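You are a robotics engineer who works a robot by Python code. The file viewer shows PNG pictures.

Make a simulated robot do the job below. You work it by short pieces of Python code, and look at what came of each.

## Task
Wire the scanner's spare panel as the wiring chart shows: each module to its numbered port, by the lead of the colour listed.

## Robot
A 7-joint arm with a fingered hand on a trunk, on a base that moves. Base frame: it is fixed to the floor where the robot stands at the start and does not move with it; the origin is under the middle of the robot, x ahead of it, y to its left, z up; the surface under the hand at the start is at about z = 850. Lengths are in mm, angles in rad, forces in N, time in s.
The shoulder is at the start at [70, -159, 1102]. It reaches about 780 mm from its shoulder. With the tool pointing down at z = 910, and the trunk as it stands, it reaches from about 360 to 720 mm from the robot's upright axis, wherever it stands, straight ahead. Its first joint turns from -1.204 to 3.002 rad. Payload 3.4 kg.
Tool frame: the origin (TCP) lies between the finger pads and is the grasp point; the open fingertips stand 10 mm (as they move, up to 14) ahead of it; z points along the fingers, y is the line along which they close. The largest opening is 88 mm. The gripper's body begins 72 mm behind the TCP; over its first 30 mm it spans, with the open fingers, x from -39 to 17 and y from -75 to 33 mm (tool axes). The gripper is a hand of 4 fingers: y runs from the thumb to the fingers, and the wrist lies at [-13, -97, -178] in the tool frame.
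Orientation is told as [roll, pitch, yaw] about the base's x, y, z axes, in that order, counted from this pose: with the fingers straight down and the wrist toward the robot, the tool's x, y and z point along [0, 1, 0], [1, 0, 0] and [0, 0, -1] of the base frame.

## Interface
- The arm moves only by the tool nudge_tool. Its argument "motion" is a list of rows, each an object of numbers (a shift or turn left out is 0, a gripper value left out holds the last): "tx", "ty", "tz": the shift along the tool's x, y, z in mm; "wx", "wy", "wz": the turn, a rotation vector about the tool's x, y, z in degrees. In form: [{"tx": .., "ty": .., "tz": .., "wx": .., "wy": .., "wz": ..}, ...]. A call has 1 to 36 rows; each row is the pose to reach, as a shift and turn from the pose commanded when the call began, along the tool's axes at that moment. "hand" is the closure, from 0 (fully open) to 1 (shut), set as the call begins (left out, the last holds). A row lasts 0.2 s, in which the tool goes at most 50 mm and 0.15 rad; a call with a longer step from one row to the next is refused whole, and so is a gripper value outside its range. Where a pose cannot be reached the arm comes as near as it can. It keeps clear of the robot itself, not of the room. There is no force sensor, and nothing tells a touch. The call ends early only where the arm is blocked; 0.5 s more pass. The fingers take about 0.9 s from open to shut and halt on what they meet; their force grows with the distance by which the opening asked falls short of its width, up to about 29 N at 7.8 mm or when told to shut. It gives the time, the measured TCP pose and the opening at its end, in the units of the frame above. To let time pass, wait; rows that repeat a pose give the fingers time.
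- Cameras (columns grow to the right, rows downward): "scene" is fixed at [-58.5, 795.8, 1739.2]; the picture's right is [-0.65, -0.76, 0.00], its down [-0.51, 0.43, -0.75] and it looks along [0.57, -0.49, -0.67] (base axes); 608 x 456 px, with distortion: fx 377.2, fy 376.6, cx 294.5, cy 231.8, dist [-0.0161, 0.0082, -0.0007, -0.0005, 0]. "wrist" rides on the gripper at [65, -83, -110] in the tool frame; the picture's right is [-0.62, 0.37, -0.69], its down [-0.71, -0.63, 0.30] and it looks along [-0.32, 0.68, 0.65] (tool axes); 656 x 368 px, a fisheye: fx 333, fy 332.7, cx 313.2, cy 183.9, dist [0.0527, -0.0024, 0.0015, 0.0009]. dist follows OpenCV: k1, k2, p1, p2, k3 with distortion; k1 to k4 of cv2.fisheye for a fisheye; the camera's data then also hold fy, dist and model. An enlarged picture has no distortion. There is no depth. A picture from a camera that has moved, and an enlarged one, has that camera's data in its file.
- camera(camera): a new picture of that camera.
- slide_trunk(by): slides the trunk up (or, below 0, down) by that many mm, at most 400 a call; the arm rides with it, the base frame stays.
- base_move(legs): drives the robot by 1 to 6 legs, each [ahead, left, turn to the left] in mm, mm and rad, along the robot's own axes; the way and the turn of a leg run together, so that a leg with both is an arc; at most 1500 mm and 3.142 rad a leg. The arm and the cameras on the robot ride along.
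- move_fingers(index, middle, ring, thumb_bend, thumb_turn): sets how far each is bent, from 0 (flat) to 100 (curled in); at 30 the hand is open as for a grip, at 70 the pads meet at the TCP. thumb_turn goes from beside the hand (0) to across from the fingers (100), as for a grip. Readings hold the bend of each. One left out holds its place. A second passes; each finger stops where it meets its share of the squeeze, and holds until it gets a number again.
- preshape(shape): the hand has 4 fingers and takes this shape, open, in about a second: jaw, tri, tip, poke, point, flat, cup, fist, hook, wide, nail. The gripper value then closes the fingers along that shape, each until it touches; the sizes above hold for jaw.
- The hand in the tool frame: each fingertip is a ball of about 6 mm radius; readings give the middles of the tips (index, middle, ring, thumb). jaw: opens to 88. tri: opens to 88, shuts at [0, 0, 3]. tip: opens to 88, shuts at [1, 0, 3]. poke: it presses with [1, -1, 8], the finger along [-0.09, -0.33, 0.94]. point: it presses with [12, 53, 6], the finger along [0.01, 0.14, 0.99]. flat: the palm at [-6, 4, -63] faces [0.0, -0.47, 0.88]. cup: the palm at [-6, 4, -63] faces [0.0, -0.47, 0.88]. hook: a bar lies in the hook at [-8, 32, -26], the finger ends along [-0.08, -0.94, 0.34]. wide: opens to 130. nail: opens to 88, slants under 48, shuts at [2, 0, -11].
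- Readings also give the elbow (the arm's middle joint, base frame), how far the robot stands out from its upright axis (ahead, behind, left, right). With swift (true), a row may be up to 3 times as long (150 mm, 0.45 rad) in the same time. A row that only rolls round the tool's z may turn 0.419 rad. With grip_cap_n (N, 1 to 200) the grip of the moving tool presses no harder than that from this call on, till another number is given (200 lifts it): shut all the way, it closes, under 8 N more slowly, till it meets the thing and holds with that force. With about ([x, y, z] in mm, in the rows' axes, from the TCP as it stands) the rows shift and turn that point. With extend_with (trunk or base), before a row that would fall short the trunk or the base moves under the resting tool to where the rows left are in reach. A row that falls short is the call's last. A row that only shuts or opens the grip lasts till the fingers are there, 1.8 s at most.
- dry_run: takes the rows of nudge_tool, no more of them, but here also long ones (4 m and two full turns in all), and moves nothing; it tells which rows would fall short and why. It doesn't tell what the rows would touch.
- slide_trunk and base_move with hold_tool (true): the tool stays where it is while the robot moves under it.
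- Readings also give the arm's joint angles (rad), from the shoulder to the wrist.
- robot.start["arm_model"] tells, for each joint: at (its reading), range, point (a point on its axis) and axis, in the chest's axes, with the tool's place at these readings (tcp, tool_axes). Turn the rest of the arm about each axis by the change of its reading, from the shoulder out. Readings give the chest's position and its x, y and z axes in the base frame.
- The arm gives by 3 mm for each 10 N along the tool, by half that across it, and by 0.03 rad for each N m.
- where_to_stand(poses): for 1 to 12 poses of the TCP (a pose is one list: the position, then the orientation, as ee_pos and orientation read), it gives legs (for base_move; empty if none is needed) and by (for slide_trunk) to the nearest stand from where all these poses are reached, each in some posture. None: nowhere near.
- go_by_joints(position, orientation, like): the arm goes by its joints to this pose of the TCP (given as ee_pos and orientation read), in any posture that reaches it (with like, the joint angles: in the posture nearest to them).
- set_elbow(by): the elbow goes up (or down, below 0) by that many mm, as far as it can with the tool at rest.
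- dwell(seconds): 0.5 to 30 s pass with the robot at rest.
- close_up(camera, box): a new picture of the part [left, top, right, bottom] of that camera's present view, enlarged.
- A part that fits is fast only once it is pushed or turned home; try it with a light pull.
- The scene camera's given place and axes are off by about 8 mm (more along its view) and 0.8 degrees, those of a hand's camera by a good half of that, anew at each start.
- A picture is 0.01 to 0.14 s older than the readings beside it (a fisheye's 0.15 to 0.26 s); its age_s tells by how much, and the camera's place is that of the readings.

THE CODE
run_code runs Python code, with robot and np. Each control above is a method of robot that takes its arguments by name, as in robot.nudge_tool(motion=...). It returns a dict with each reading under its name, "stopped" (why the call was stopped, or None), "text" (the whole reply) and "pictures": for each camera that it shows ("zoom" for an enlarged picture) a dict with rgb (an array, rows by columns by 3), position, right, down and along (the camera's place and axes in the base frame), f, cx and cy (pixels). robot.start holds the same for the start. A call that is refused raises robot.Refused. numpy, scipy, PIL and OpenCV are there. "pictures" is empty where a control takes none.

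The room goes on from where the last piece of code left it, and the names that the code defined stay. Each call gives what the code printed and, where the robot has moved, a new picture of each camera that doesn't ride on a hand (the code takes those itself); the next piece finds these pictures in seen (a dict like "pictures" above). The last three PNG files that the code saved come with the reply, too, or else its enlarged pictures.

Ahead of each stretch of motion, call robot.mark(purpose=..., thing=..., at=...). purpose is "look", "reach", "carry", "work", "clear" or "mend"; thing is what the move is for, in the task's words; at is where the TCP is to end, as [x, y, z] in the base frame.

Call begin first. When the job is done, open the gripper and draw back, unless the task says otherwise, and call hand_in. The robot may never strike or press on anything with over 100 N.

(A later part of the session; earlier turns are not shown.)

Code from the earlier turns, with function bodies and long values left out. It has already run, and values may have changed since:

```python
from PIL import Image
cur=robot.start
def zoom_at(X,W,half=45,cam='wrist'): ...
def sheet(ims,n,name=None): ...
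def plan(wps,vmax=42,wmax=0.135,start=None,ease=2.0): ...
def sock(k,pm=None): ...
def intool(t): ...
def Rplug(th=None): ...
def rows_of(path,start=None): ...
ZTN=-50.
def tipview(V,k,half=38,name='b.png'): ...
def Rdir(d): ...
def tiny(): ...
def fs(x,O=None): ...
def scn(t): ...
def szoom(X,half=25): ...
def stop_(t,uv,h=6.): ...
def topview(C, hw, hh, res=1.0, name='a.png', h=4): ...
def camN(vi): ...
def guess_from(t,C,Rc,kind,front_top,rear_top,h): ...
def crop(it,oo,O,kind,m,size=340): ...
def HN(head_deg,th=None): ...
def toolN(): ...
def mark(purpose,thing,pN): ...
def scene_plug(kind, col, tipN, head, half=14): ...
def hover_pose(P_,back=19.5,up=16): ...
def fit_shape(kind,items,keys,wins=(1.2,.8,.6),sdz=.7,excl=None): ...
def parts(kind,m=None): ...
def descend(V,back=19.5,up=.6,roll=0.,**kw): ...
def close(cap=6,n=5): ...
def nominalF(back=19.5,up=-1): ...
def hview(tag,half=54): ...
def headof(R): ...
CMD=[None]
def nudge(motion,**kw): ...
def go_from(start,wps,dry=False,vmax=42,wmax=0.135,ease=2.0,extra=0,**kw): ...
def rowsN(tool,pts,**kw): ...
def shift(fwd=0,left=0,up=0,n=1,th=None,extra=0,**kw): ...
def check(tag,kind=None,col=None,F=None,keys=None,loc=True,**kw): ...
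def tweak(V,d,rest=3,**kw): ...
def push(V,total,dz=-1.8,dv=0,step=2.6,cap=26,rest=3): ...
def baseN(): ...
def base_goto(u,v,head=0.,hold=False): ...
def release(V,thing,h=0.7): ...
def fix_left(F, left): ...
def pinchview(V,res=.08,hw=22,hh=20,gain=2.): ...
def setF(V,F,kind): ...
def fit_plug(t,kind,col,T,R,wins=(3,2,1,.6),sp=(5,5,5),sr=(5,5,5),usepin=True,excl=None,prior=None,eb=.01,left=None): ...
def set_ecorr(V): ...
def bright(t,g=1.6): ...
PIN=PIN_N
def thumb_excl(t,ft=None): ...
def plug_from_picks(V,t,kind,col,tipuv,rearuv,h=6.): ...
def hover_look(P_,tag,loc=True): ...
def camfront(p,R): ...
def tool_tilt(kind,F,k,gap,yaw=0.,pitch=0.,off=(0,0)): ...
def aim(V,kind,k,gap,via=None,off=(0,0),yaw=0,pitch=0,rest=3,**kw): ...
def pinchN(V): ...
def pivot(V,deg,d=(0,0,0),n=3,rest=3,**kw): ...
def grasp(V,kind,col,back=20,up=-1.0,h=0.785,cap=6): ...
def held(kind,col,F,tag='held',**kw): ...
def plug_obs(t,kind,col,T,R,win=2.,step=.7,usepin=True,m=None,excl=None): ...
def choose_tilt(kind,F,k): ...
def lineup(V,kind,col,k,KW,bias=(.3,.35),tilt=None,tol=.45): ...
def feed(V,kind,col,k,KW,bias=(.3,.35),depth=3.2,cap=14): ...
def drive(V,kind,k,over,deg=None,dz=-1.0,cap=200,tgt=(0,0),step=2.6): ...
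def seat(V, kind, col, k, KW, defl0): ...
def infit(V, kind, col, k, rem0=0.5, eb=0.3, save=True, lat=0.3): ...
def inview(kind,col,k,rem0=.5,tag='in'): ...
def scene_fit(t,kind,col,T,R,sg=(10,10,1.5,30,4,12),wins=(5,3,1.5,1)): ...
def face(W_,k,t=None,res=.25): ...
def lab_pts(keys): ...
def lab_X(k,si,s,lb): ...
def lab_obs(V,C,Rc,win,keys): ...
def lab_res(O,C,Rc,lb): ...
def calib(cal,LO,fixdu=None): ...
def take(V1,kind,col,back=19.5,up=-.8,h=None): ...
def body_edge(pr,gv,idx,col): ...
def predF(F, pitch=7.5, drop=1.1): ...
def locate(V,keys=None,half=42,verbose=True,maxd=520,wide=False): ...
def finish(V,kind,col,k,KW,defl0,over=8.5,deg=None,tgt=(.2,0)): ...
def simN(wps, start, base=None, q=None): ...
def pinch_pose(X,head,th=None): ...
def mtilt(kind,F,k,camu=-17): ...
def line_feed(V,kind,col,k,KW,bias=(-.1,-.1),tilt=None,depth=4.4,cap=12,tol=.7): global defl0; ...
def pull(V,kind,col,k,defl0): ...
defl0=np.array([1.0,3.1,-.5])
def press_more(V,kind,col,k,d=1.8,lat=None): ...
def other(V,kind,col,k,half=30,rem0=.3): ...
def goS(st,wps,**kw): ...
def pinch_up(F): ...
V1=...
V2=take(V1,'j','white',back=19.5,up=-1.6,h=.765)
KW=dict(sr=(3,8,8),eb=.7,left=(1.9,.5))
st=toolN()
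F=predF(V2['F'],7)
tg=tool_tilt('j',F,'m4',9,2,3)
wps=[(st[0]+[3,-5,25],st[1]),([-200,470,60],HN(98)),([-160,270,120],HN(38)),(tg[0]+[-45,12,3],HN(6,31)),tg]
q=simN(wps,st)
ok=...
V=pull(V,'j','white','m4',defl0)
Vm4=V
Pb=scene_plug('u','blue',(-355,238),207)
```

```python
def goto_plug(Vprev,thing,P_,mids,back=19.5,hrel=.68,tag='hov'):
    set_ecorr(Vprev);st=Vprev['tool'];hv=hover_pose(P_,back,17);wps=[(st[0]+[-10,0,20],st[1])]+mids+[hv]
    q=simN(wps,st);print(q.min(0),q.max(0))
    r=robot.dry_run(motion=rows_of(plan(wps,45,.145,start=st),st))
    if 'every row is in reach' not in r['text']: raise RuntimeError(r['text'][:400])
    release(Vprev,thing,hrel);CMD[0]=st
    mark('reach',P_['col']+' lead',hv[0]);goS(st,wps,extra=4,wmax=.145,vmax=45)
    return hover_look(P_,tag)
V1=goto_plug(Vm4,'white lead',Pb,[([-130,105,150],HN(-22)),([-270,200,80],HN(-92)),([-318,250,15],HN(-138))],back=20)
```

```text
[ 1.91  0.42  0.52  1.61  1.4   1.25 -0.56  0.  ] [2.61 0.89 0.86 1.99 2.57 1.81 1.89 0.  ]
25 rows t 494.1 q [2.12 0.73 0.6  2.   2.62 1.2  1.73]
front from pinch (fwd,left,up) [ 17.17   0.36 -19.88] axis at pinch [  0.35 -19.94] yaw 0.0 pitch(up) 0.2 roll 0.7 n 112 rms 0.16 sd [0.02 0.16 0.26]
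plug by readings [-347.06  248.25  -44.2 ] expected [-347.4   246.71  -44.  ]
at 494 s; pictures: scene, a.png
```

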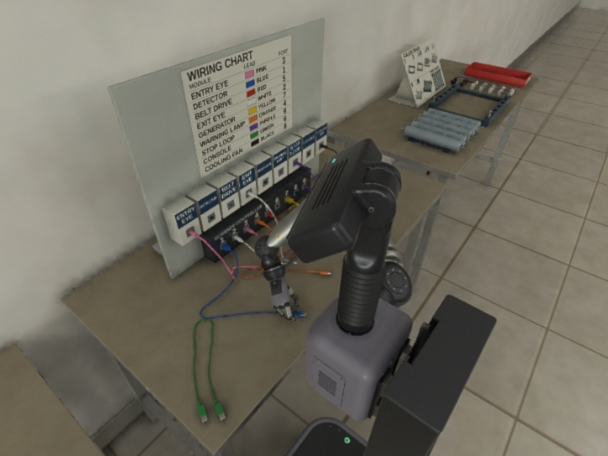

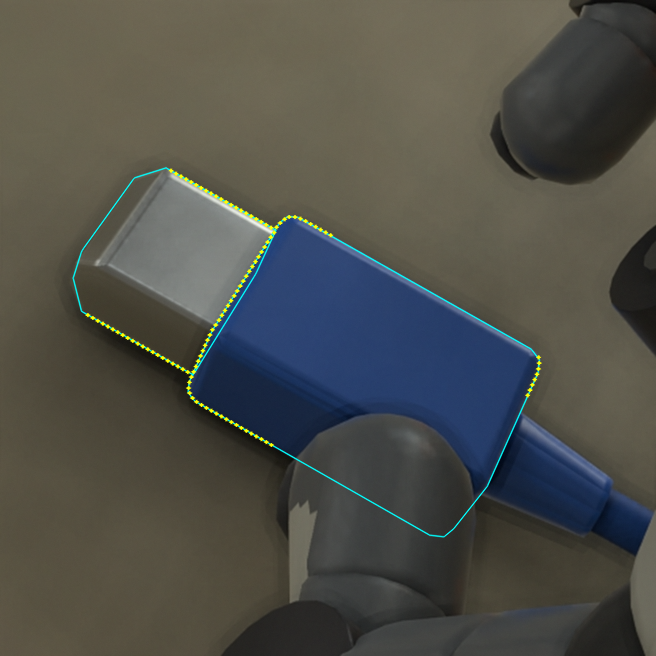

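```python
V2=take(V1,'u','blue',back=20,up=-1.0)
assert V2['F']['n']>90 and abs(pinch_up(V2['F']))<1.5 and cur['finger_gap']>10.5
KW=dict(sr=(3,8,8),eb=.3);st=toolN();CMD[0]=st;F=predF(V2['F'],8);tg=tool_tilt('u',F,'m2',9,1,3)
wps=[(st[0]+[0,0,25],st[1]),([-255,250,85],HN(272)),([-135,238,125],HN(342,30)),(tg[0]+[-20,0,2],tg[1]),tg]
mark('carry','blue lead',tg[0]);goS(st,wps,extra=4,wmax=.145,vmax=40,grip_cap_n=10)
V=check('m','u','blue',F,wins=(5,3,2,1,.6),**KW);tipview(V,'m2');print(mtilt('u',V['F'],'m2'))
```

```text
6 rows t 495.5 q [2.05 0.71 0.6  1.96 2.61 1.17 1.7 ]
front from pinch (fwd,left,up) [21.33  1.37  0.8 ] axis at pinch [1.12 0.75] yaw 0.7 pitch(up) 0.2 roll 0.6 n 137 rms 0.22 sd [0.02 0.14 0.21]
gap 13.0 [3.0, 10.1, -11.0] [3.0, -12.6, -12.2] read-cmd [-0.17  0.01  3.15]
26 rows t 502.2 q [ 2.32  0.29  0.74  1.56  1.64  1.45 -0.46]
plates {'m1': 22, 'm2': 38, 'm3': 29, 'm4': 35, 'p1': 23, 'p2': 15, 'p3': 23} sd [0.02 0.04 0.07] cam u -24.9
panel n 185 rms 0.28  tool [-39.45 239.45 115.66] true-cmd [ 1.42  1.91 -3.86] [-0.13  0.14 -0.2 ] ee-true [0.98 2.   2.62]
front from pinch (fwd,left,up) [21.84  1.59  3.12] axis at pinch [ 1.28 -0.21] yaw 0.8 pitch(up) 8.7 roll 0.5 n 159 rms 0.16 sd [0.03 0.15 0.22]
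 -> m2 tip [-7.11  1.41 -3.43] front [-20.18   1.15  -4.23] yaw,pitch [1.12 3.52] roll 0.4 gap 11.2
(np.float64(1.2), np.float64(2.0))
at 502 s; pictures: scene, a.png, b.png
```

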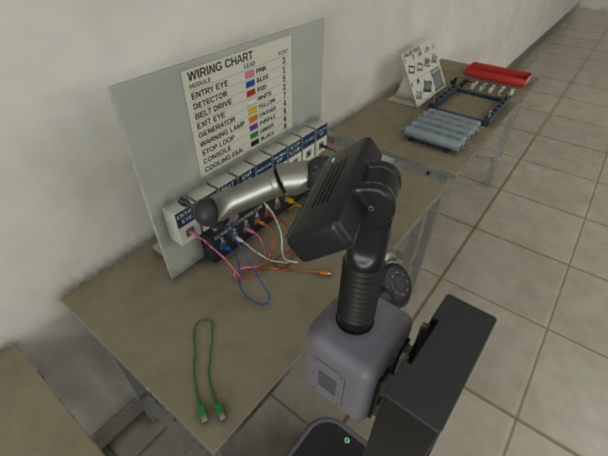

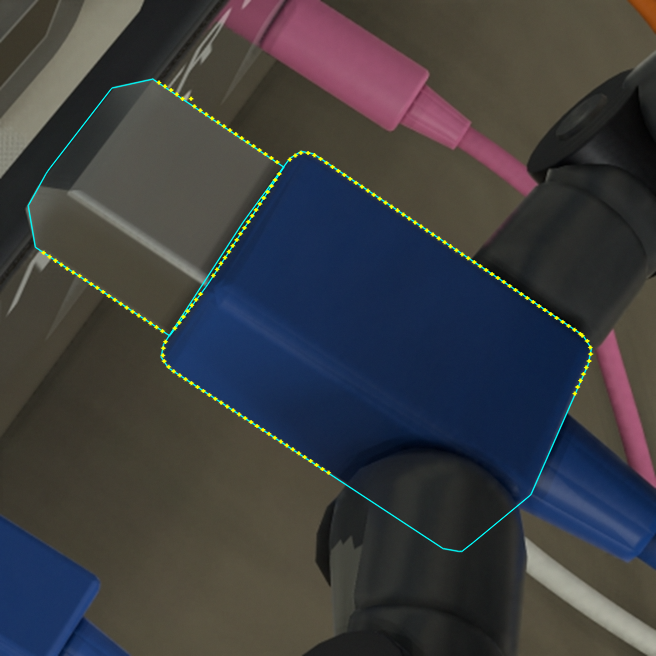

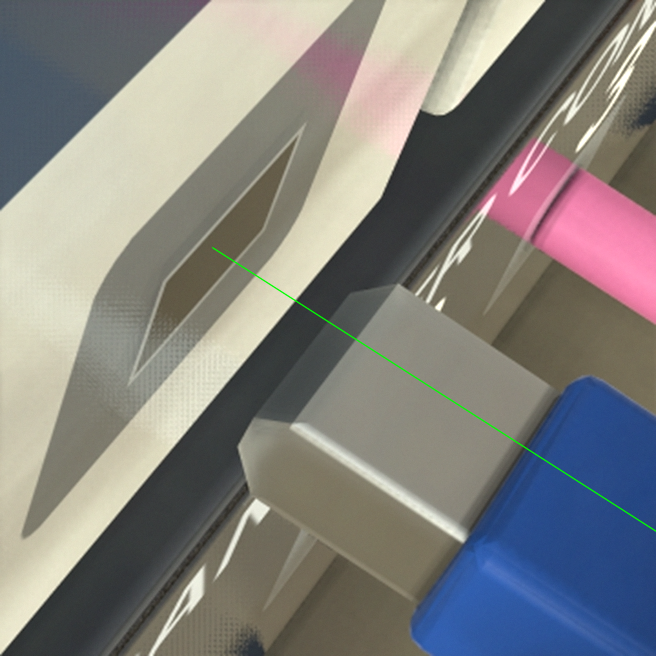

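```python
V,ok=line_feed(V,'u','blue','m2',KW,bias=(.2,0),tilt=(.8,2.5),depth=4.2,tol=.85,cap=13);print(ok)
if ok: V,ok=finish(V,'u','blue','m2',KW,defl0,over=9.0,tgt=(.5,0))
tipview(V,'m2');pass
```

```text
tilt 0.8 2.5
6 rows t 503.5 q [ 2.32  0.28  0.74  1.52  1.65  1.46 -0.5 ]
plates {'m1': 20, 'm2': 35, 'm3': 28, 'm4': 37, 'p1': 22, 'p2': 15, 'p3': 20} sd [0.02 0.06 0.1 ] cam u -19.4
panel n 177 rms 0.27  tool [-36.   237.58 120.11] true-cmd [ 0.52  1.15 -3.59] [-0.3   0.01  0.11] ee-true [0.76 1.02 1.67]
front from pinch (fwd,left,up) [21.74  1.71  3.14] axis at pinch [ 1.25 -0.25] yaw 1.2 pitch(up) 8.9 roll 0.8 n 159 rms 0.17 sd [0.03 0.15 0.22]
 -> m2 tip [-3.55 -0.13  0.57] front [-16.63  -0.47  -0.07] yaw,pitch [1.52 2.81] roll 0.1 gap 11.2
plates {'m1': 15, 'm2': 28, 'm3': 21, 'm4': 30, 'p1': 19, 'p2': 9, 'p3': 7} sd [0.02 0.12 0.18] cam u -12.4
panel n 129 rms 0.16  tool [-28.73 237.81 119.64] true-cmd [ 0.03  1.06 -3.3 ] [-0.26 -0.1   0.1 ] ee-true [0.47 1.63 1.44]
front from pinch (fwd,left,up) [21.2   1.63  2.76] axis at pinch [ 1.22 -0.44] yaw 1.1 pitch(up) 8.6 roll 1.3 n 145 rms 0.17 sd [0.03 0.16 0.23]
 -> m2 tip [ 3.12 -0.04 -0.22] front [-9.96 -0.35 -0.82] yaw,pitch [1.38 2.64] roll 0.7 gap 10.6
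pinch [-31.33  -0.87  -1.81] camfront 1.3
True
pivot 6.6 push 19.0
plates {'m2': 17, 'm3': 24, 'm4': 29, 'p1': 19, 'p2': 8, 'p3': 5} sd [0.04 0.16 0.47] cam u -12.7
panel n 101 rms 0.13  tool [-15.69 238.71 121.51] true-cmd [-7.12  0.63 -2.57] [-0.25  0.23 -0.3 ] ee-true [0.92 2.19 0.17]
in in-socket fit: front [-0.44 -0.1  -0.28] yaw,pitch [1.85 1.04] n 114 rms 0.43 eb -0.21 fwd 19.1
defl [-7.64 -0.53  1.02] 8.7 camfront 0.2
at 508 s; pictures: scene, a.png, b.png
```

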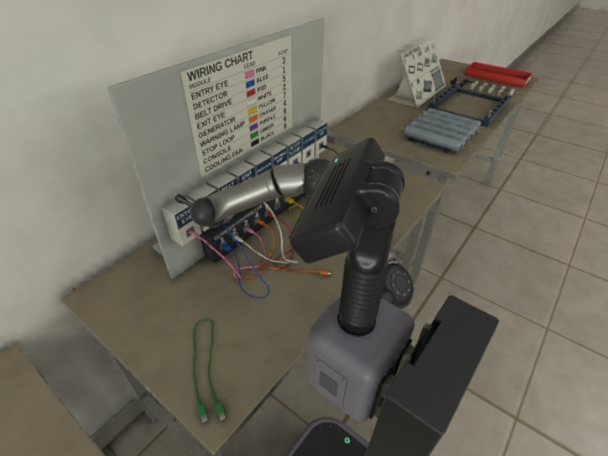

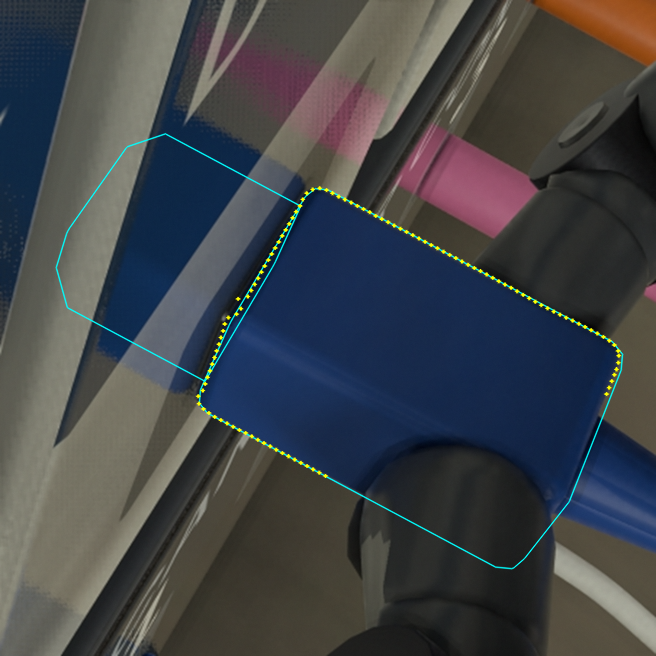

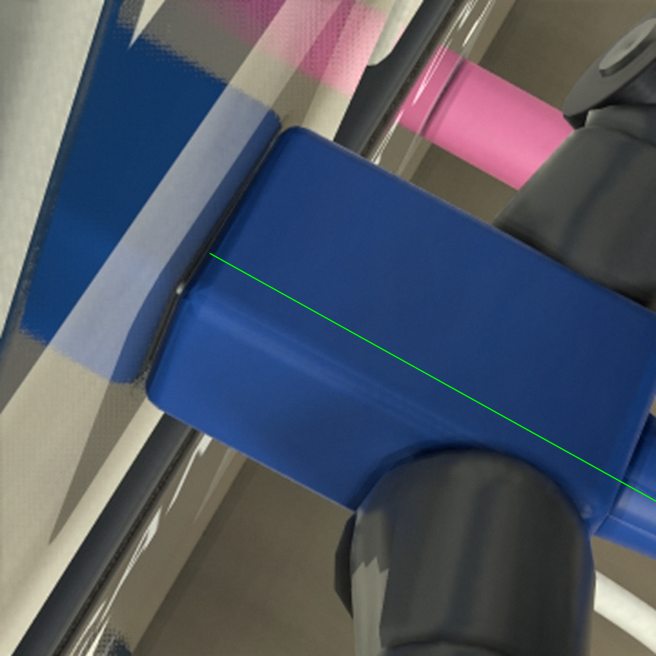

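```python
V=press_more(V,'u','blue','m2',1.8,(1.2,.2));im1=tipview(V,'m2',name=None)
if (V['front']-sock('m2'))[0]>-.45: V=pull(V,'u','blue','m2',defl0)
sheet([im1,tipview(V,'m2',name=None)],2,'a.png');Vm2=V
topview([-220,300],340,210,.62,'b.png',h=3)
Pg=scene_plug('u','green',(-381,586),158);Pg2=scene_plug('u','green',(-352,614),158);sheet([Pg['im'],Pg2['im']],2,'c.png');pass
```

```text
plates {'m2': 17, 'm3': 24, 'm4': 29, 'p1': 19, 'p2': 7, 'p3': 1} sd [0.04 0.18 0.52] cam u -11.5
panel n 97 rms 0.11  tool [-14.62 239.36 122.07] true-cmd [-7.85  0.06 -2.23] [-0.19  0.23 -0.4 ] ee-true [1.87 3.1  1.21]
in in-socket fit: front [-0.24  0.03 -0.27] yaw,pitch [1.18 1.19] n 112 rms 0.46 eb -0.08 fwd 18.2
defl [-8.36 -1.09  1.36] camfront 1.4
plates {'m2': 17, 'm3': 26, 'm4': 36, 'p1': 22, 'p2': 12, 'p3': 13} sd [0.04 0.13 0.25] cam u -14.5
panel n 125 rms 0.12  tool [-17.2  239.65 121.54] true-cmd [ 1.94  1.54 -4.07] [-0.22  0.28  0.01] ee-true [-0.33  2.78  0.74]
pull in-socket fit: front [-0.3   0.18 -0.27] yaw,pitch [0.06 1.01] n 118 rms 0.40 eb 0.00 fwd 20.7
after pull: gap 0.30 defl [ 1.42  0.39 -0.48]
green front [-373.25  582.58  -44.  ] head 156.5 n 41
green front [-345.21  610.84  -44.  ] head 156.1 n 40
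at 511 s; pictures: scene, a.png, b.png, c.png
```

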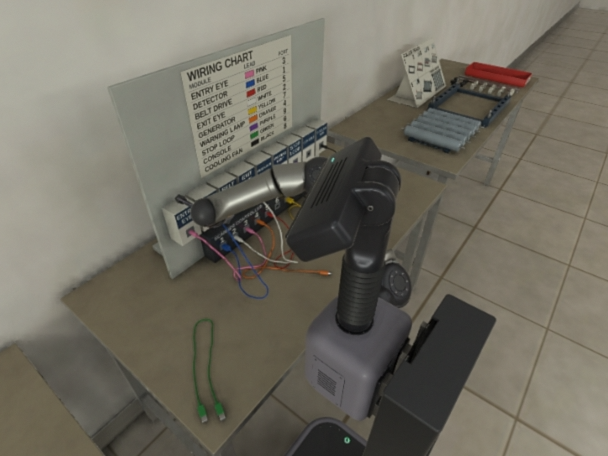

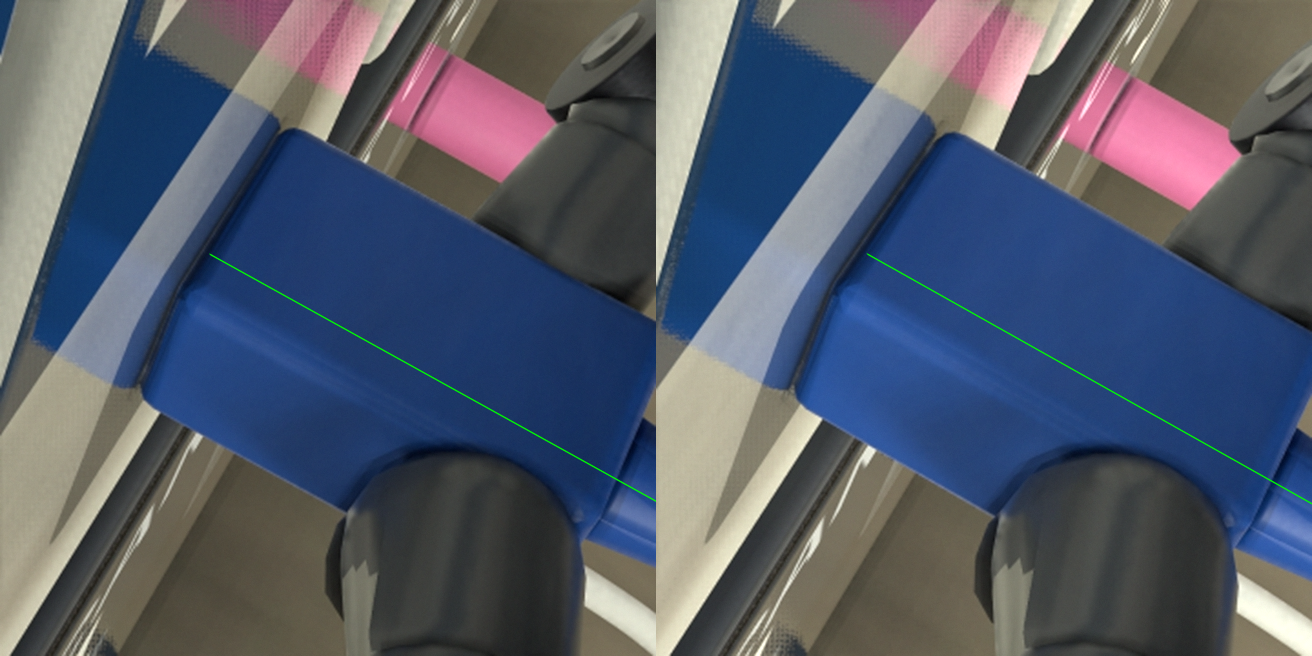

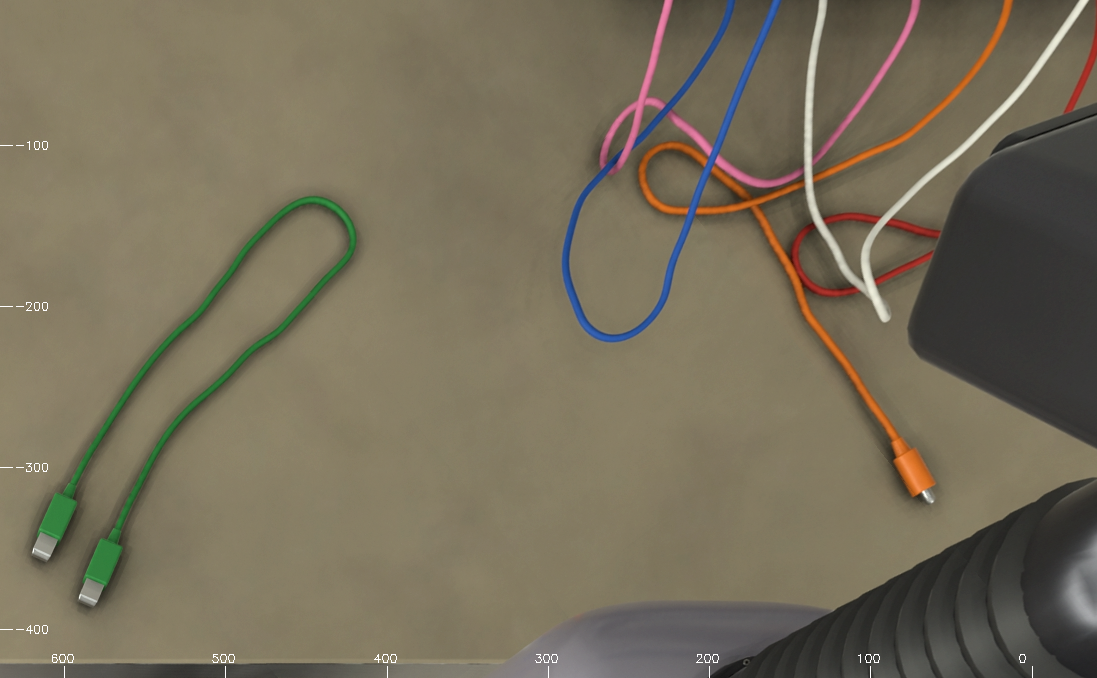

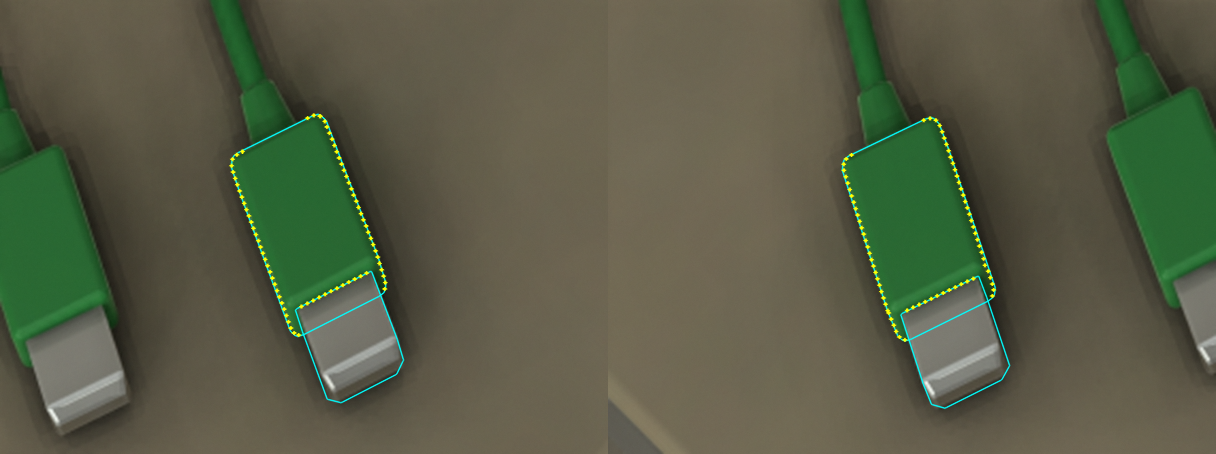

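```python
set_ecorr(Vm2);st=Vm2['tool'];hv=hover_pose(Pg,20,17)
mids=[([-135,270,150],HN(12,31)),([-220,450,90],HN(78)),(hv[0]+[18,-15,28],HN(140))]
wps=[(st[0]+[-10,0,20],st[1])]+mids+[hv,hover_pose(Pg,20,-1)]
q=simN(wps,st);print(q[::2],q[-1])
r=robot.dry_run(motion=rows_of(plan(wps,45,.145,start=st),st));print(r['text'][:500]);tiny()
```

```text
[[ 2.32  0.29  0.75  1.54  1.57  1.43 -0.41  0.  ]
 [ 2.46  0.43  0.81  1.88  1.53  1.47 -0.33  0.  ]
 [ 2.55  0.55  0.9   2.19  1.48  1.48 -0.28  0.  ]
 [ 2.51  0.62  1.    2.33  1.38  1.43 -0.37  0.  ]
 [ 2.42  0.61  1.09  2.38  1.28  1.35 -0.47  0.  ]
 [ 2.31  0.57  1.14  2.39  1.17  1.23 -0.57  0.  ]
 [ 2.22  0.54  1.17  2.39  1.06  1.1  -0.7   0.  ]
 [ 2.13  0.52  1.18  2.4   0.95  0.97 -0.83  0.  ]
 [ 2.04  0.47  1.17  2.39  0.85  0.83 -0.96  0.  ]
 [ 1.96  0.39  1.14  2.34  0.79  0.66 -1.11  0.  ]
 [ 1.93  0.28  1.07  2.25  0.78  0.45 -1.28  0.  ]
 [ 1.99  0.11  0.96  2.12  0.83  0.16 -1.42  0.  ]
 [ 1.93  0.06  0.91  2.05  0.73  0.09 -1.42  0.  ]] [ 1.93  0.06  0.91  2.05  0.73  0.09 -1.42  0.  ]
every row is in reach
fingertips at the last pose, as now bent (base frame): [[353.0, 682.0, 855.0], [377.0, 664.0, 886.0], [391.0, 659.0, 883.0], [349.0, 660.0, 857.0]]
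at 511 s; pictures: scene, a.png
```

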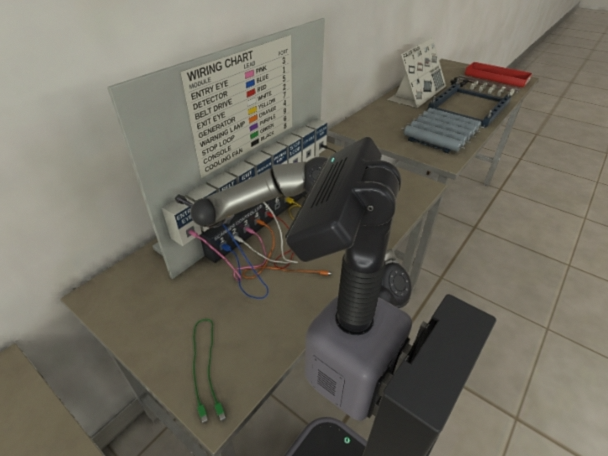

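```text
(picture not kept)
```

```python
V1=goto_plug(Vm2,'blue lead',Pg,mids,back=20,hrel=.66);print(toolN()[0]-CMD[0][0],cur['elbow'])
Image.fromarray(np.asarray(V1['W']['rgb']).astype(np.uint8)).save('b.png')
```

```text
[ 1.94  0.05  0.75  1.54  0.78  0.06 -1.43  0.  ] [ 2.55  0.62  1.18  2.4   1.57  1.49 -0.26  0.  ]
27 rows t 517.9 q [ 2.03  0.04  0.9   2.07  0.39  0.04 -1.  ]
front from pinch (fwd,left,up) [ 17.95  -0.6  -17.35] axis at pinch [ -0.83 -17.31] yaw 0.7 pitch(up) -0.1 roll 0.4 n 153 rms 0.09 sd [0.02 0.16 0.26]
plug by readings [-371.75  580.44  -43.72] expected [-373.25  582.58  -44.  ]
[-0.62 -1.93  0.59] [480.4, 348.3, 1211.3]
at 518 s; pictures: scene, a.png, b.png
```

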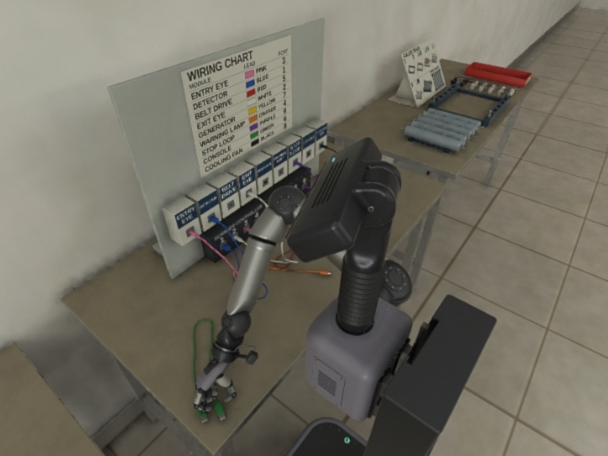

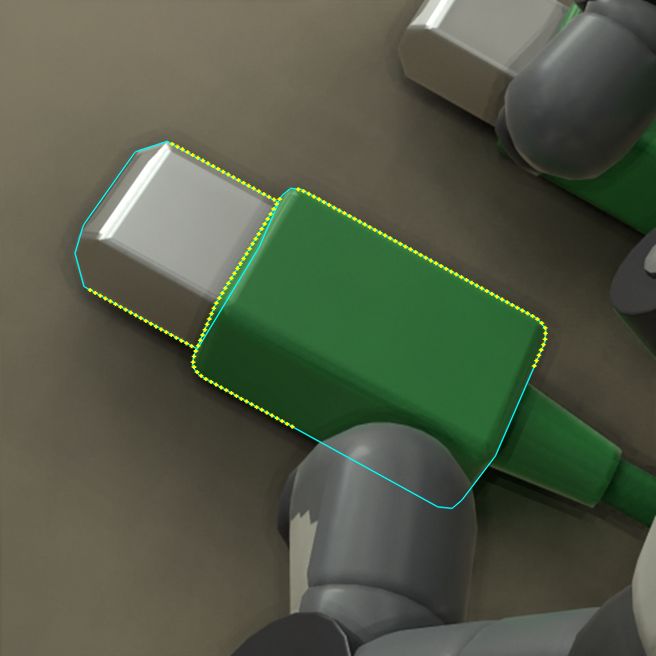

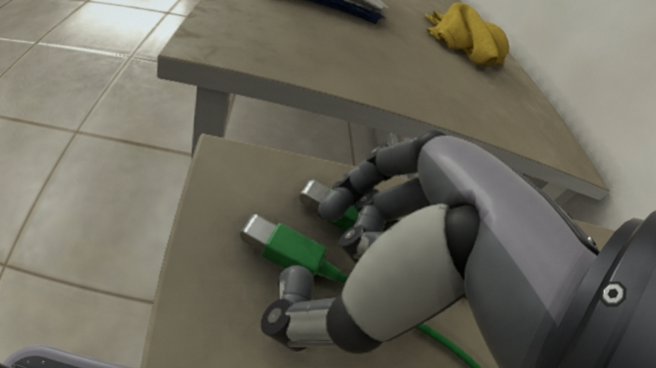

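```python
V2=take(V1,'u','green',back=20,up=-.8,h=.765);Image.fromarray(bright(zoom_at(PIN+Rplug()@[0,-10,0],intool(V2['W']),100),1.3)).save('b.png')
```

```text
5 rows t 519.4 q [ 1.98  0.02  0.88  2.04  0.36  0.04 -1.02]
front from pinch (fwd,left,up) [20.45  1.67  0.5 ] axis at pinch [1.42 0.46] yaw 0.7 pitch(up) 0.1 roll -0.4 n 156 rms 0.13 sd [0.02 0.14 0.2 ]
gap 11.9 [3.2, 10.1, -11.7] [2.2, -13.5, -12.0] read-cmd [ 2.17 -2.84  2.3 ]
at 521 s; pictures: scene, a.png, b.png
```

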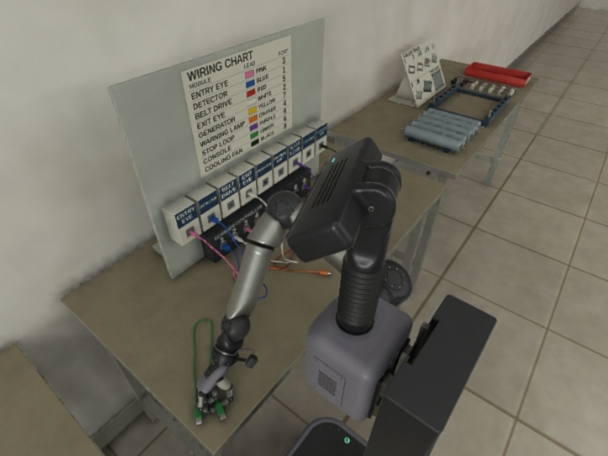

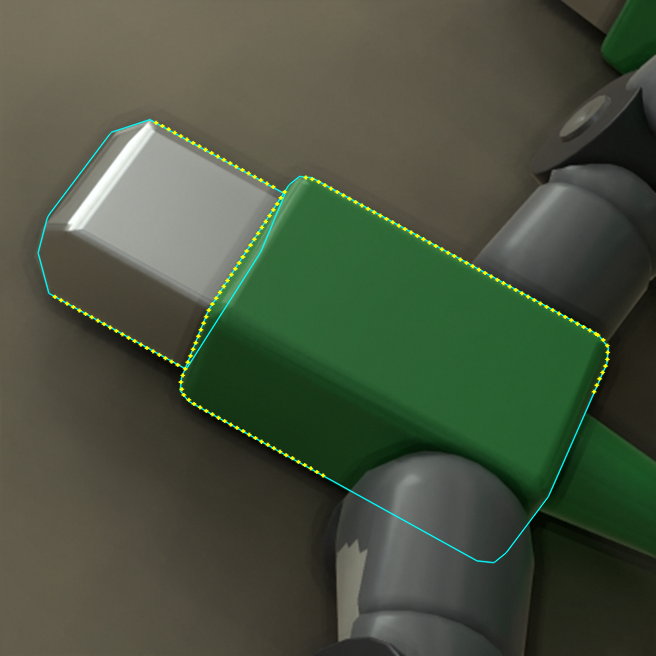

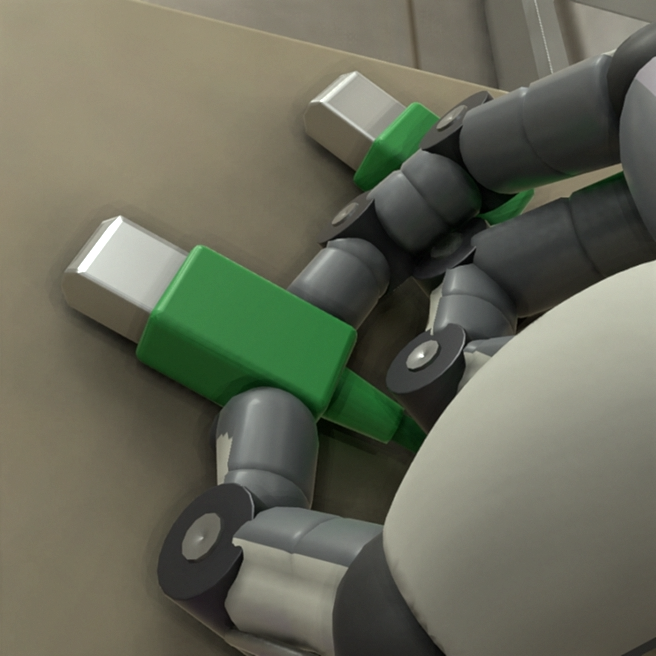

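```python
KW=dict(sr=(3,8,8),eb=.3);st=toolN();CMD[0]=st;F=predF(V2['F'],8)
wps=[(st[0]+[0,0,25],st[1]),([-290,530,60],HN(125)),([-212,430,100],HN(68)),([-195,260,110],HN(0))]
q=simN(wps,st);print(q.min(0),q.max(0))
mark('carry','green lead',sock('p6')+[-38,0,-10]);goS(st,wps,wmax=.145,vmax=40,grip_cap_n=10)
base_goto(-615,130)
V3=held('u','green',F,wins=(5,3,2,1,.6));topview([-220,230],400,210,.72,'b.png',h=3);pass
```

```text
[ 2.02  0.04  0.87  2.06  0.37  0.03 -1.    0.  ] [2.49 0.51 1.12 2.39 1.6  1.66 0.06 0.  ]
22 rows t 526.0 q [2.69 0.29 0.72 2.26 1.76 1.37 0.04]
base (array([-615.  ,  129.48]), np.float64(-0.011065678443380633)) tool [-191.68    6.75  108.94]
front from pinch (fwd,left,up) [20.87  1.18  1.43] axis at pinch [ 1.23 -0.5 ] yaw -0.1 pitch(up) 5.3 roll 1.7 n 161 rms 0.46 sd [0.03 0.16 0.23]
at 528 s; pictures: scene, a.png, b.png
```

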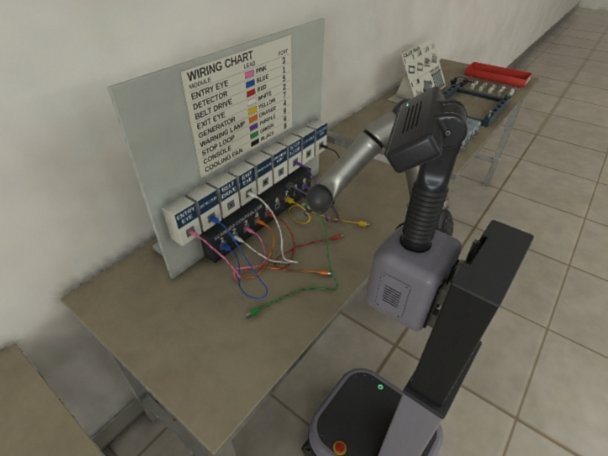

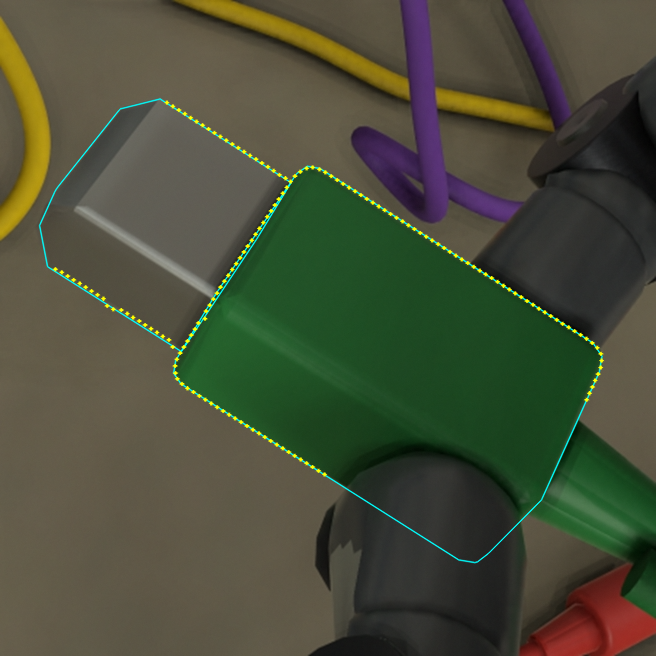

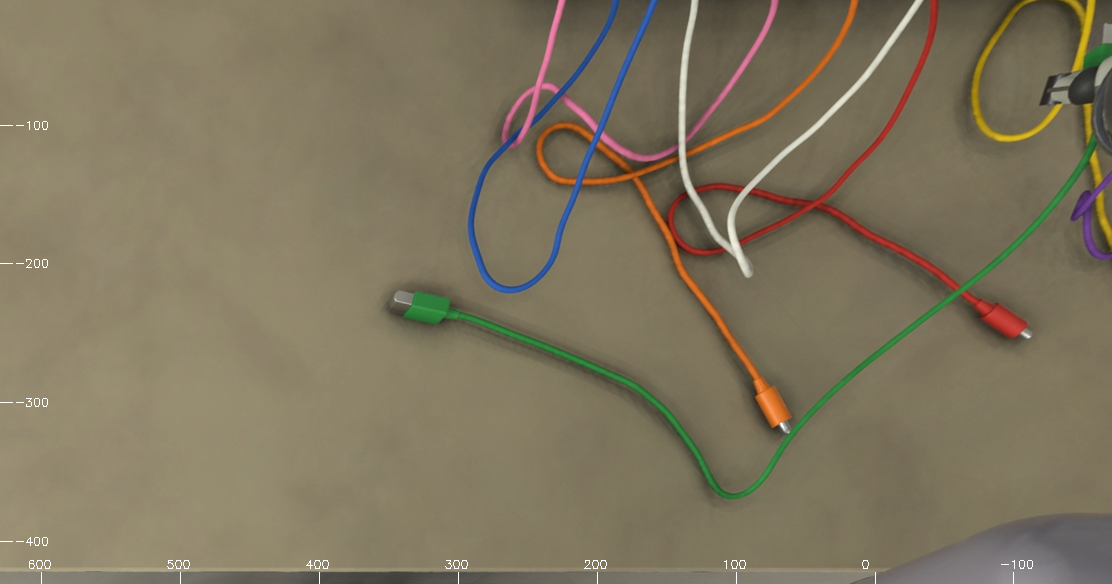

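```python
F=V3['F'];st=toolN();CMD[0]=st;y,pt=choose_tilt('u',F,'p6');print(y,pt);tg=tool_tilt('u',F,'p6',10,1,3)
wps=[([-125,-45,85],HN(0)),(tg[0]+[-28,0,8],tg[1]),tg]
goS(st,wps,extra=4,wmax=.135,vmax=26)
V=check('m','u','green',F,wins=(5,3,2,1,.6),**KW);tipview(V,'p6');print(choose_tilt('u',V['F'],'p6'))
```

```text
0.6 1
15 rows t 531.0 q [ 2.17  0.23  0.48  1.68  1.46  1.15 -0.15]
panel n 99 rms 0.31  tool [-41.22 -55.8  -14.65] true-cmd [-0.56  0.27 -2.42] [-0.01  0.14 -0.2 ] ee-true [1.47 1.89 2.13]
front from pinch (fwd,left,up) [20.87  0.75  1.28] axis at pinch [ 0.84 -0.79] yaw -0.3 pitch(up) 5.7 roll 1.6 n 162 rms 0.36 sd [0.03 0.16 0.22]
 -> p6 tip [-10.52  -0.29  -2.54] front [-23.6   -0.45  -3.28] yaw,pitch [0.69 3.26] roll -0.1 gap 10.4
(1.2, 2)
at 531 s; pictures: scene, a.png, b.png
```

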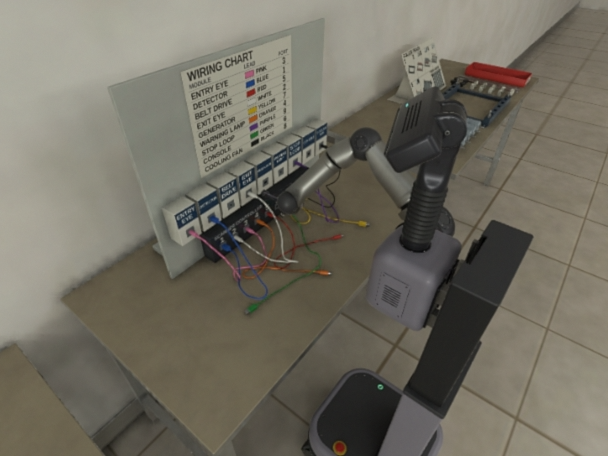

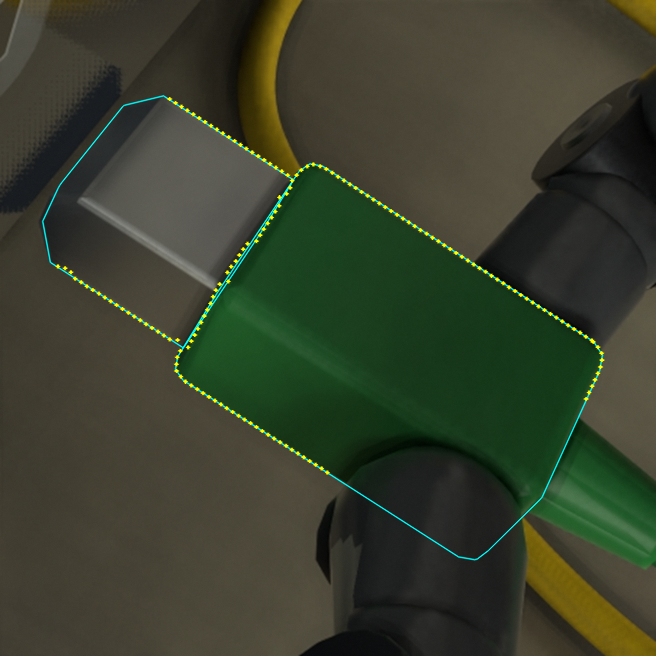

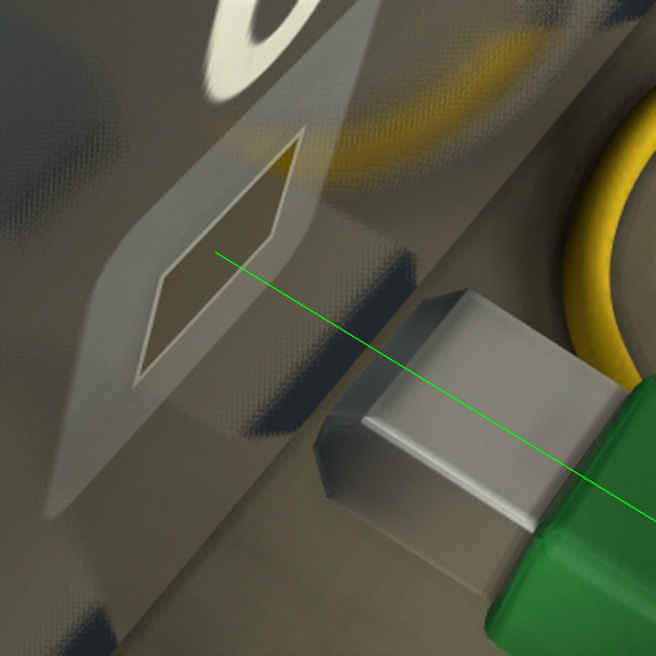

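```python
V,ok=line_feed(V,'u','green','p6',KW,bias=(.2,0),tilt=(.8,2.8),depth=4.2,tol=.85,cap=13);print(ok)
if ok: V,ok=finish(V,'u','green','p6',KW,defl0,over=9.8,tgt=(1.2,0))
tipview(V,'p6');pass
```

```text
tilt 0.8 2.8
6 rows t 532.5 q [ 2.16  0.22  0.48  1.65  1.47  1.15 -0.18]
panel n 98 rms 0.19  tool [-33.36 -55.82 -11.93] true-cmd [-0.62 -0.23 -2.65] [-0.15 -0.29 -0.31] ee-true [1.16 2.03 1.41]
front from pinch (fwd,left,up) [20.95  0.58  1.44] axis at pinch [ 0.68 -1.12] yaw -0.3 pitch(up) 7.0 roll 0.8 n 156 rms 0.48 sd [0.03 0.17 0.23]
 -> p6 tip [-2.59 -0.46  0.63] front [-15.65  -0.63  -0.41] yaw,pitch [0.71 4.53] roll -1.0 gap 10.4
panel n 98 rms 0.49  tool [-33.07 -54.38 -11.93] true-cmd [-0.91  0.54 -2.02] [-0.16 -0.28 -0.3 ] ee-true [2.39 1.63 1.51]
front from pinch (fwd,left,up) [20.67  1.82  1.37] axis at pinch [ 1.09 -0.72] yaw 2.0 pitch(up) 5.8 roll 0.7 n 155 rms 0.41 sd [0.03 0.16 0.23]
 -> p6 tip [-2.6   2.73  0.24] front [-15.66   2.05  -0.51] yaw,pitch [2.97 3.26] roll -1.0 gap 10.4
panel n 98 rms 0.20  tool [-32.58 -57.06 -12.59] true-cmd [-1.03  0.39 -2.43] [-0.18 -0.27 -0.31] ee-true [0.34 3.07 2.67]
front from pinch (fwd,left,up) [20.71  1.8   1.33] axis at pinch [ 1.2  -0.58] yaw 1.7 pitch(up) 5.3 roll 0.7 n 161 rms 0.30 sd [0.03 0.15 0.21]
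 -> p6 tip [-2.05 -0.05 -0.59] front [-15.12  -0.65  -1.21] yaw,pitch [2.58 2.74] roll -1.0 gap 10.4
panel n 91 rms 0.12  tool [-26.42 -57.15 -11.97] true-cmd [-1.12  0.01 -2.16] [-0.12 -0.39 -0.28] ee-true [1.33 2.24 0.95]
front from pinch (fwd,left,up) [20.03  1.78  0.86] axis at pinch [ 1.01 -1.09] yaw 2.2 pitch(up) 5.6 roll 1.2 n 144 rms 0.34 sd [0.03 0.18 0.26]
 -> p6 tip [ 3.37 -0.07 -0.27] front [-9.69 -0.79 -0.99] yaw,pitch [3.15 3.15] roll -0.4 gap 9.7
pinch [-29.7   -1.89  -2.1 ] camfront -5.8
True
pivot 5.7 push 19.5
panel n 84 rms 0.42  tool [-13.93 -54.72  -9.55] true-cmd [-9.09 -0.77 -1.09] [-0.16  0.26 -0.35] ee-true [1.25 1.98 1.63]
in in-socket fit: front [-0.13  0.04 -0.28] yaw,pitch [0.9  1.27] n 113 rms 0.40 eb -0.03 fwd 18.0
defl [-8.06 -1.16  1.34] 8.4 camfront -4.7
at 540 s; pictures: scene, a.png, b.png
```

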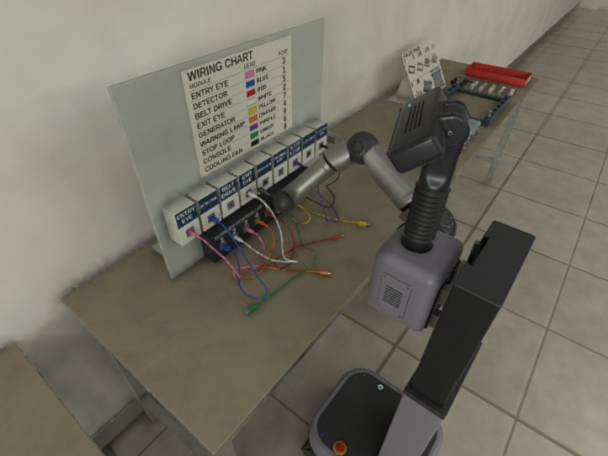

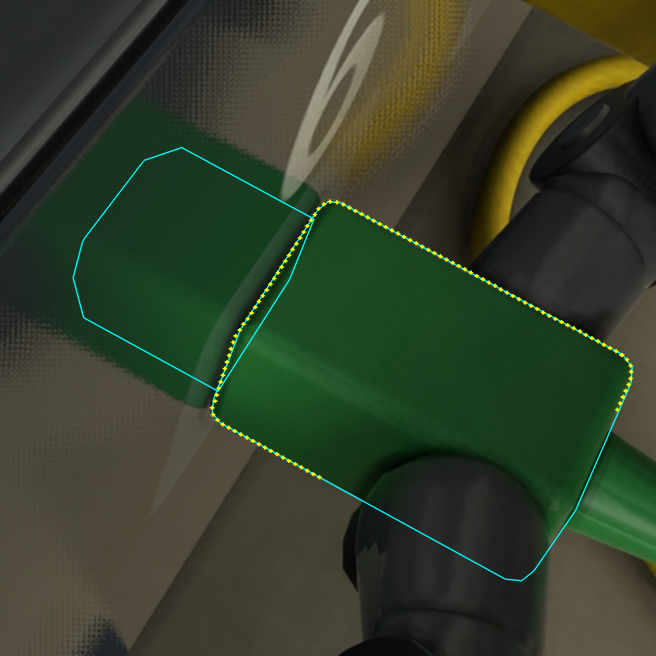

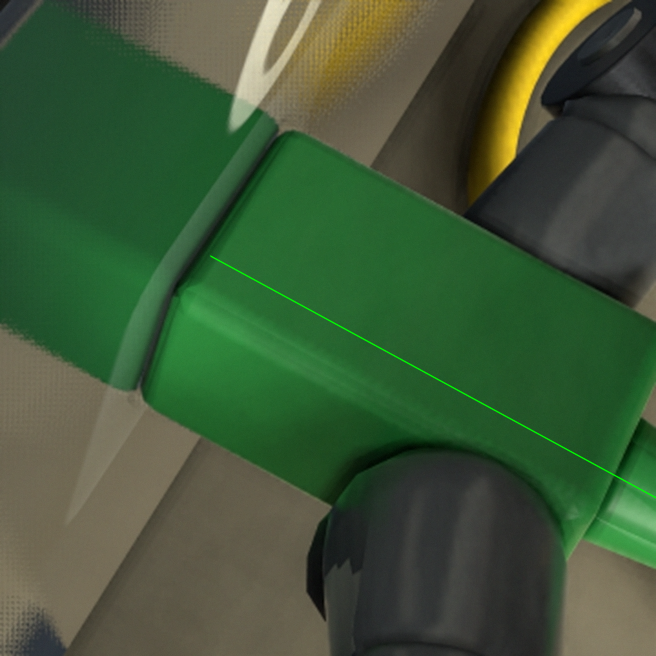

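```python
V=pull(V,'u','green','p6',defl0);Vp6=V
topview([-220,70],380,200,.68,'b.png',h=3)
t=szoom([-230,335,ZTN+6],12);Image.fromarray(bright(t,1.5)).save('c.png')
```

```text
panel n 86 rms 0.32  tool [-15.17 -54.76  -9.91] true-cmd [ 1.73  0.42 -2.73] [-0.22  0.02 -0.13] ee-true [0.17 1.03 1.69]
pull in-socket fit: front [-0.16  0.03 -0.52] yaw,pitch [-0.01  0.43] n 116 rms 0.32 eb -0.25 fwd 19.3
after pull: gap 0.16 defl [ 2.76  0.03 -0.3 ]
at 542 s; pictures: scene, a.png, b.png, c.png
```

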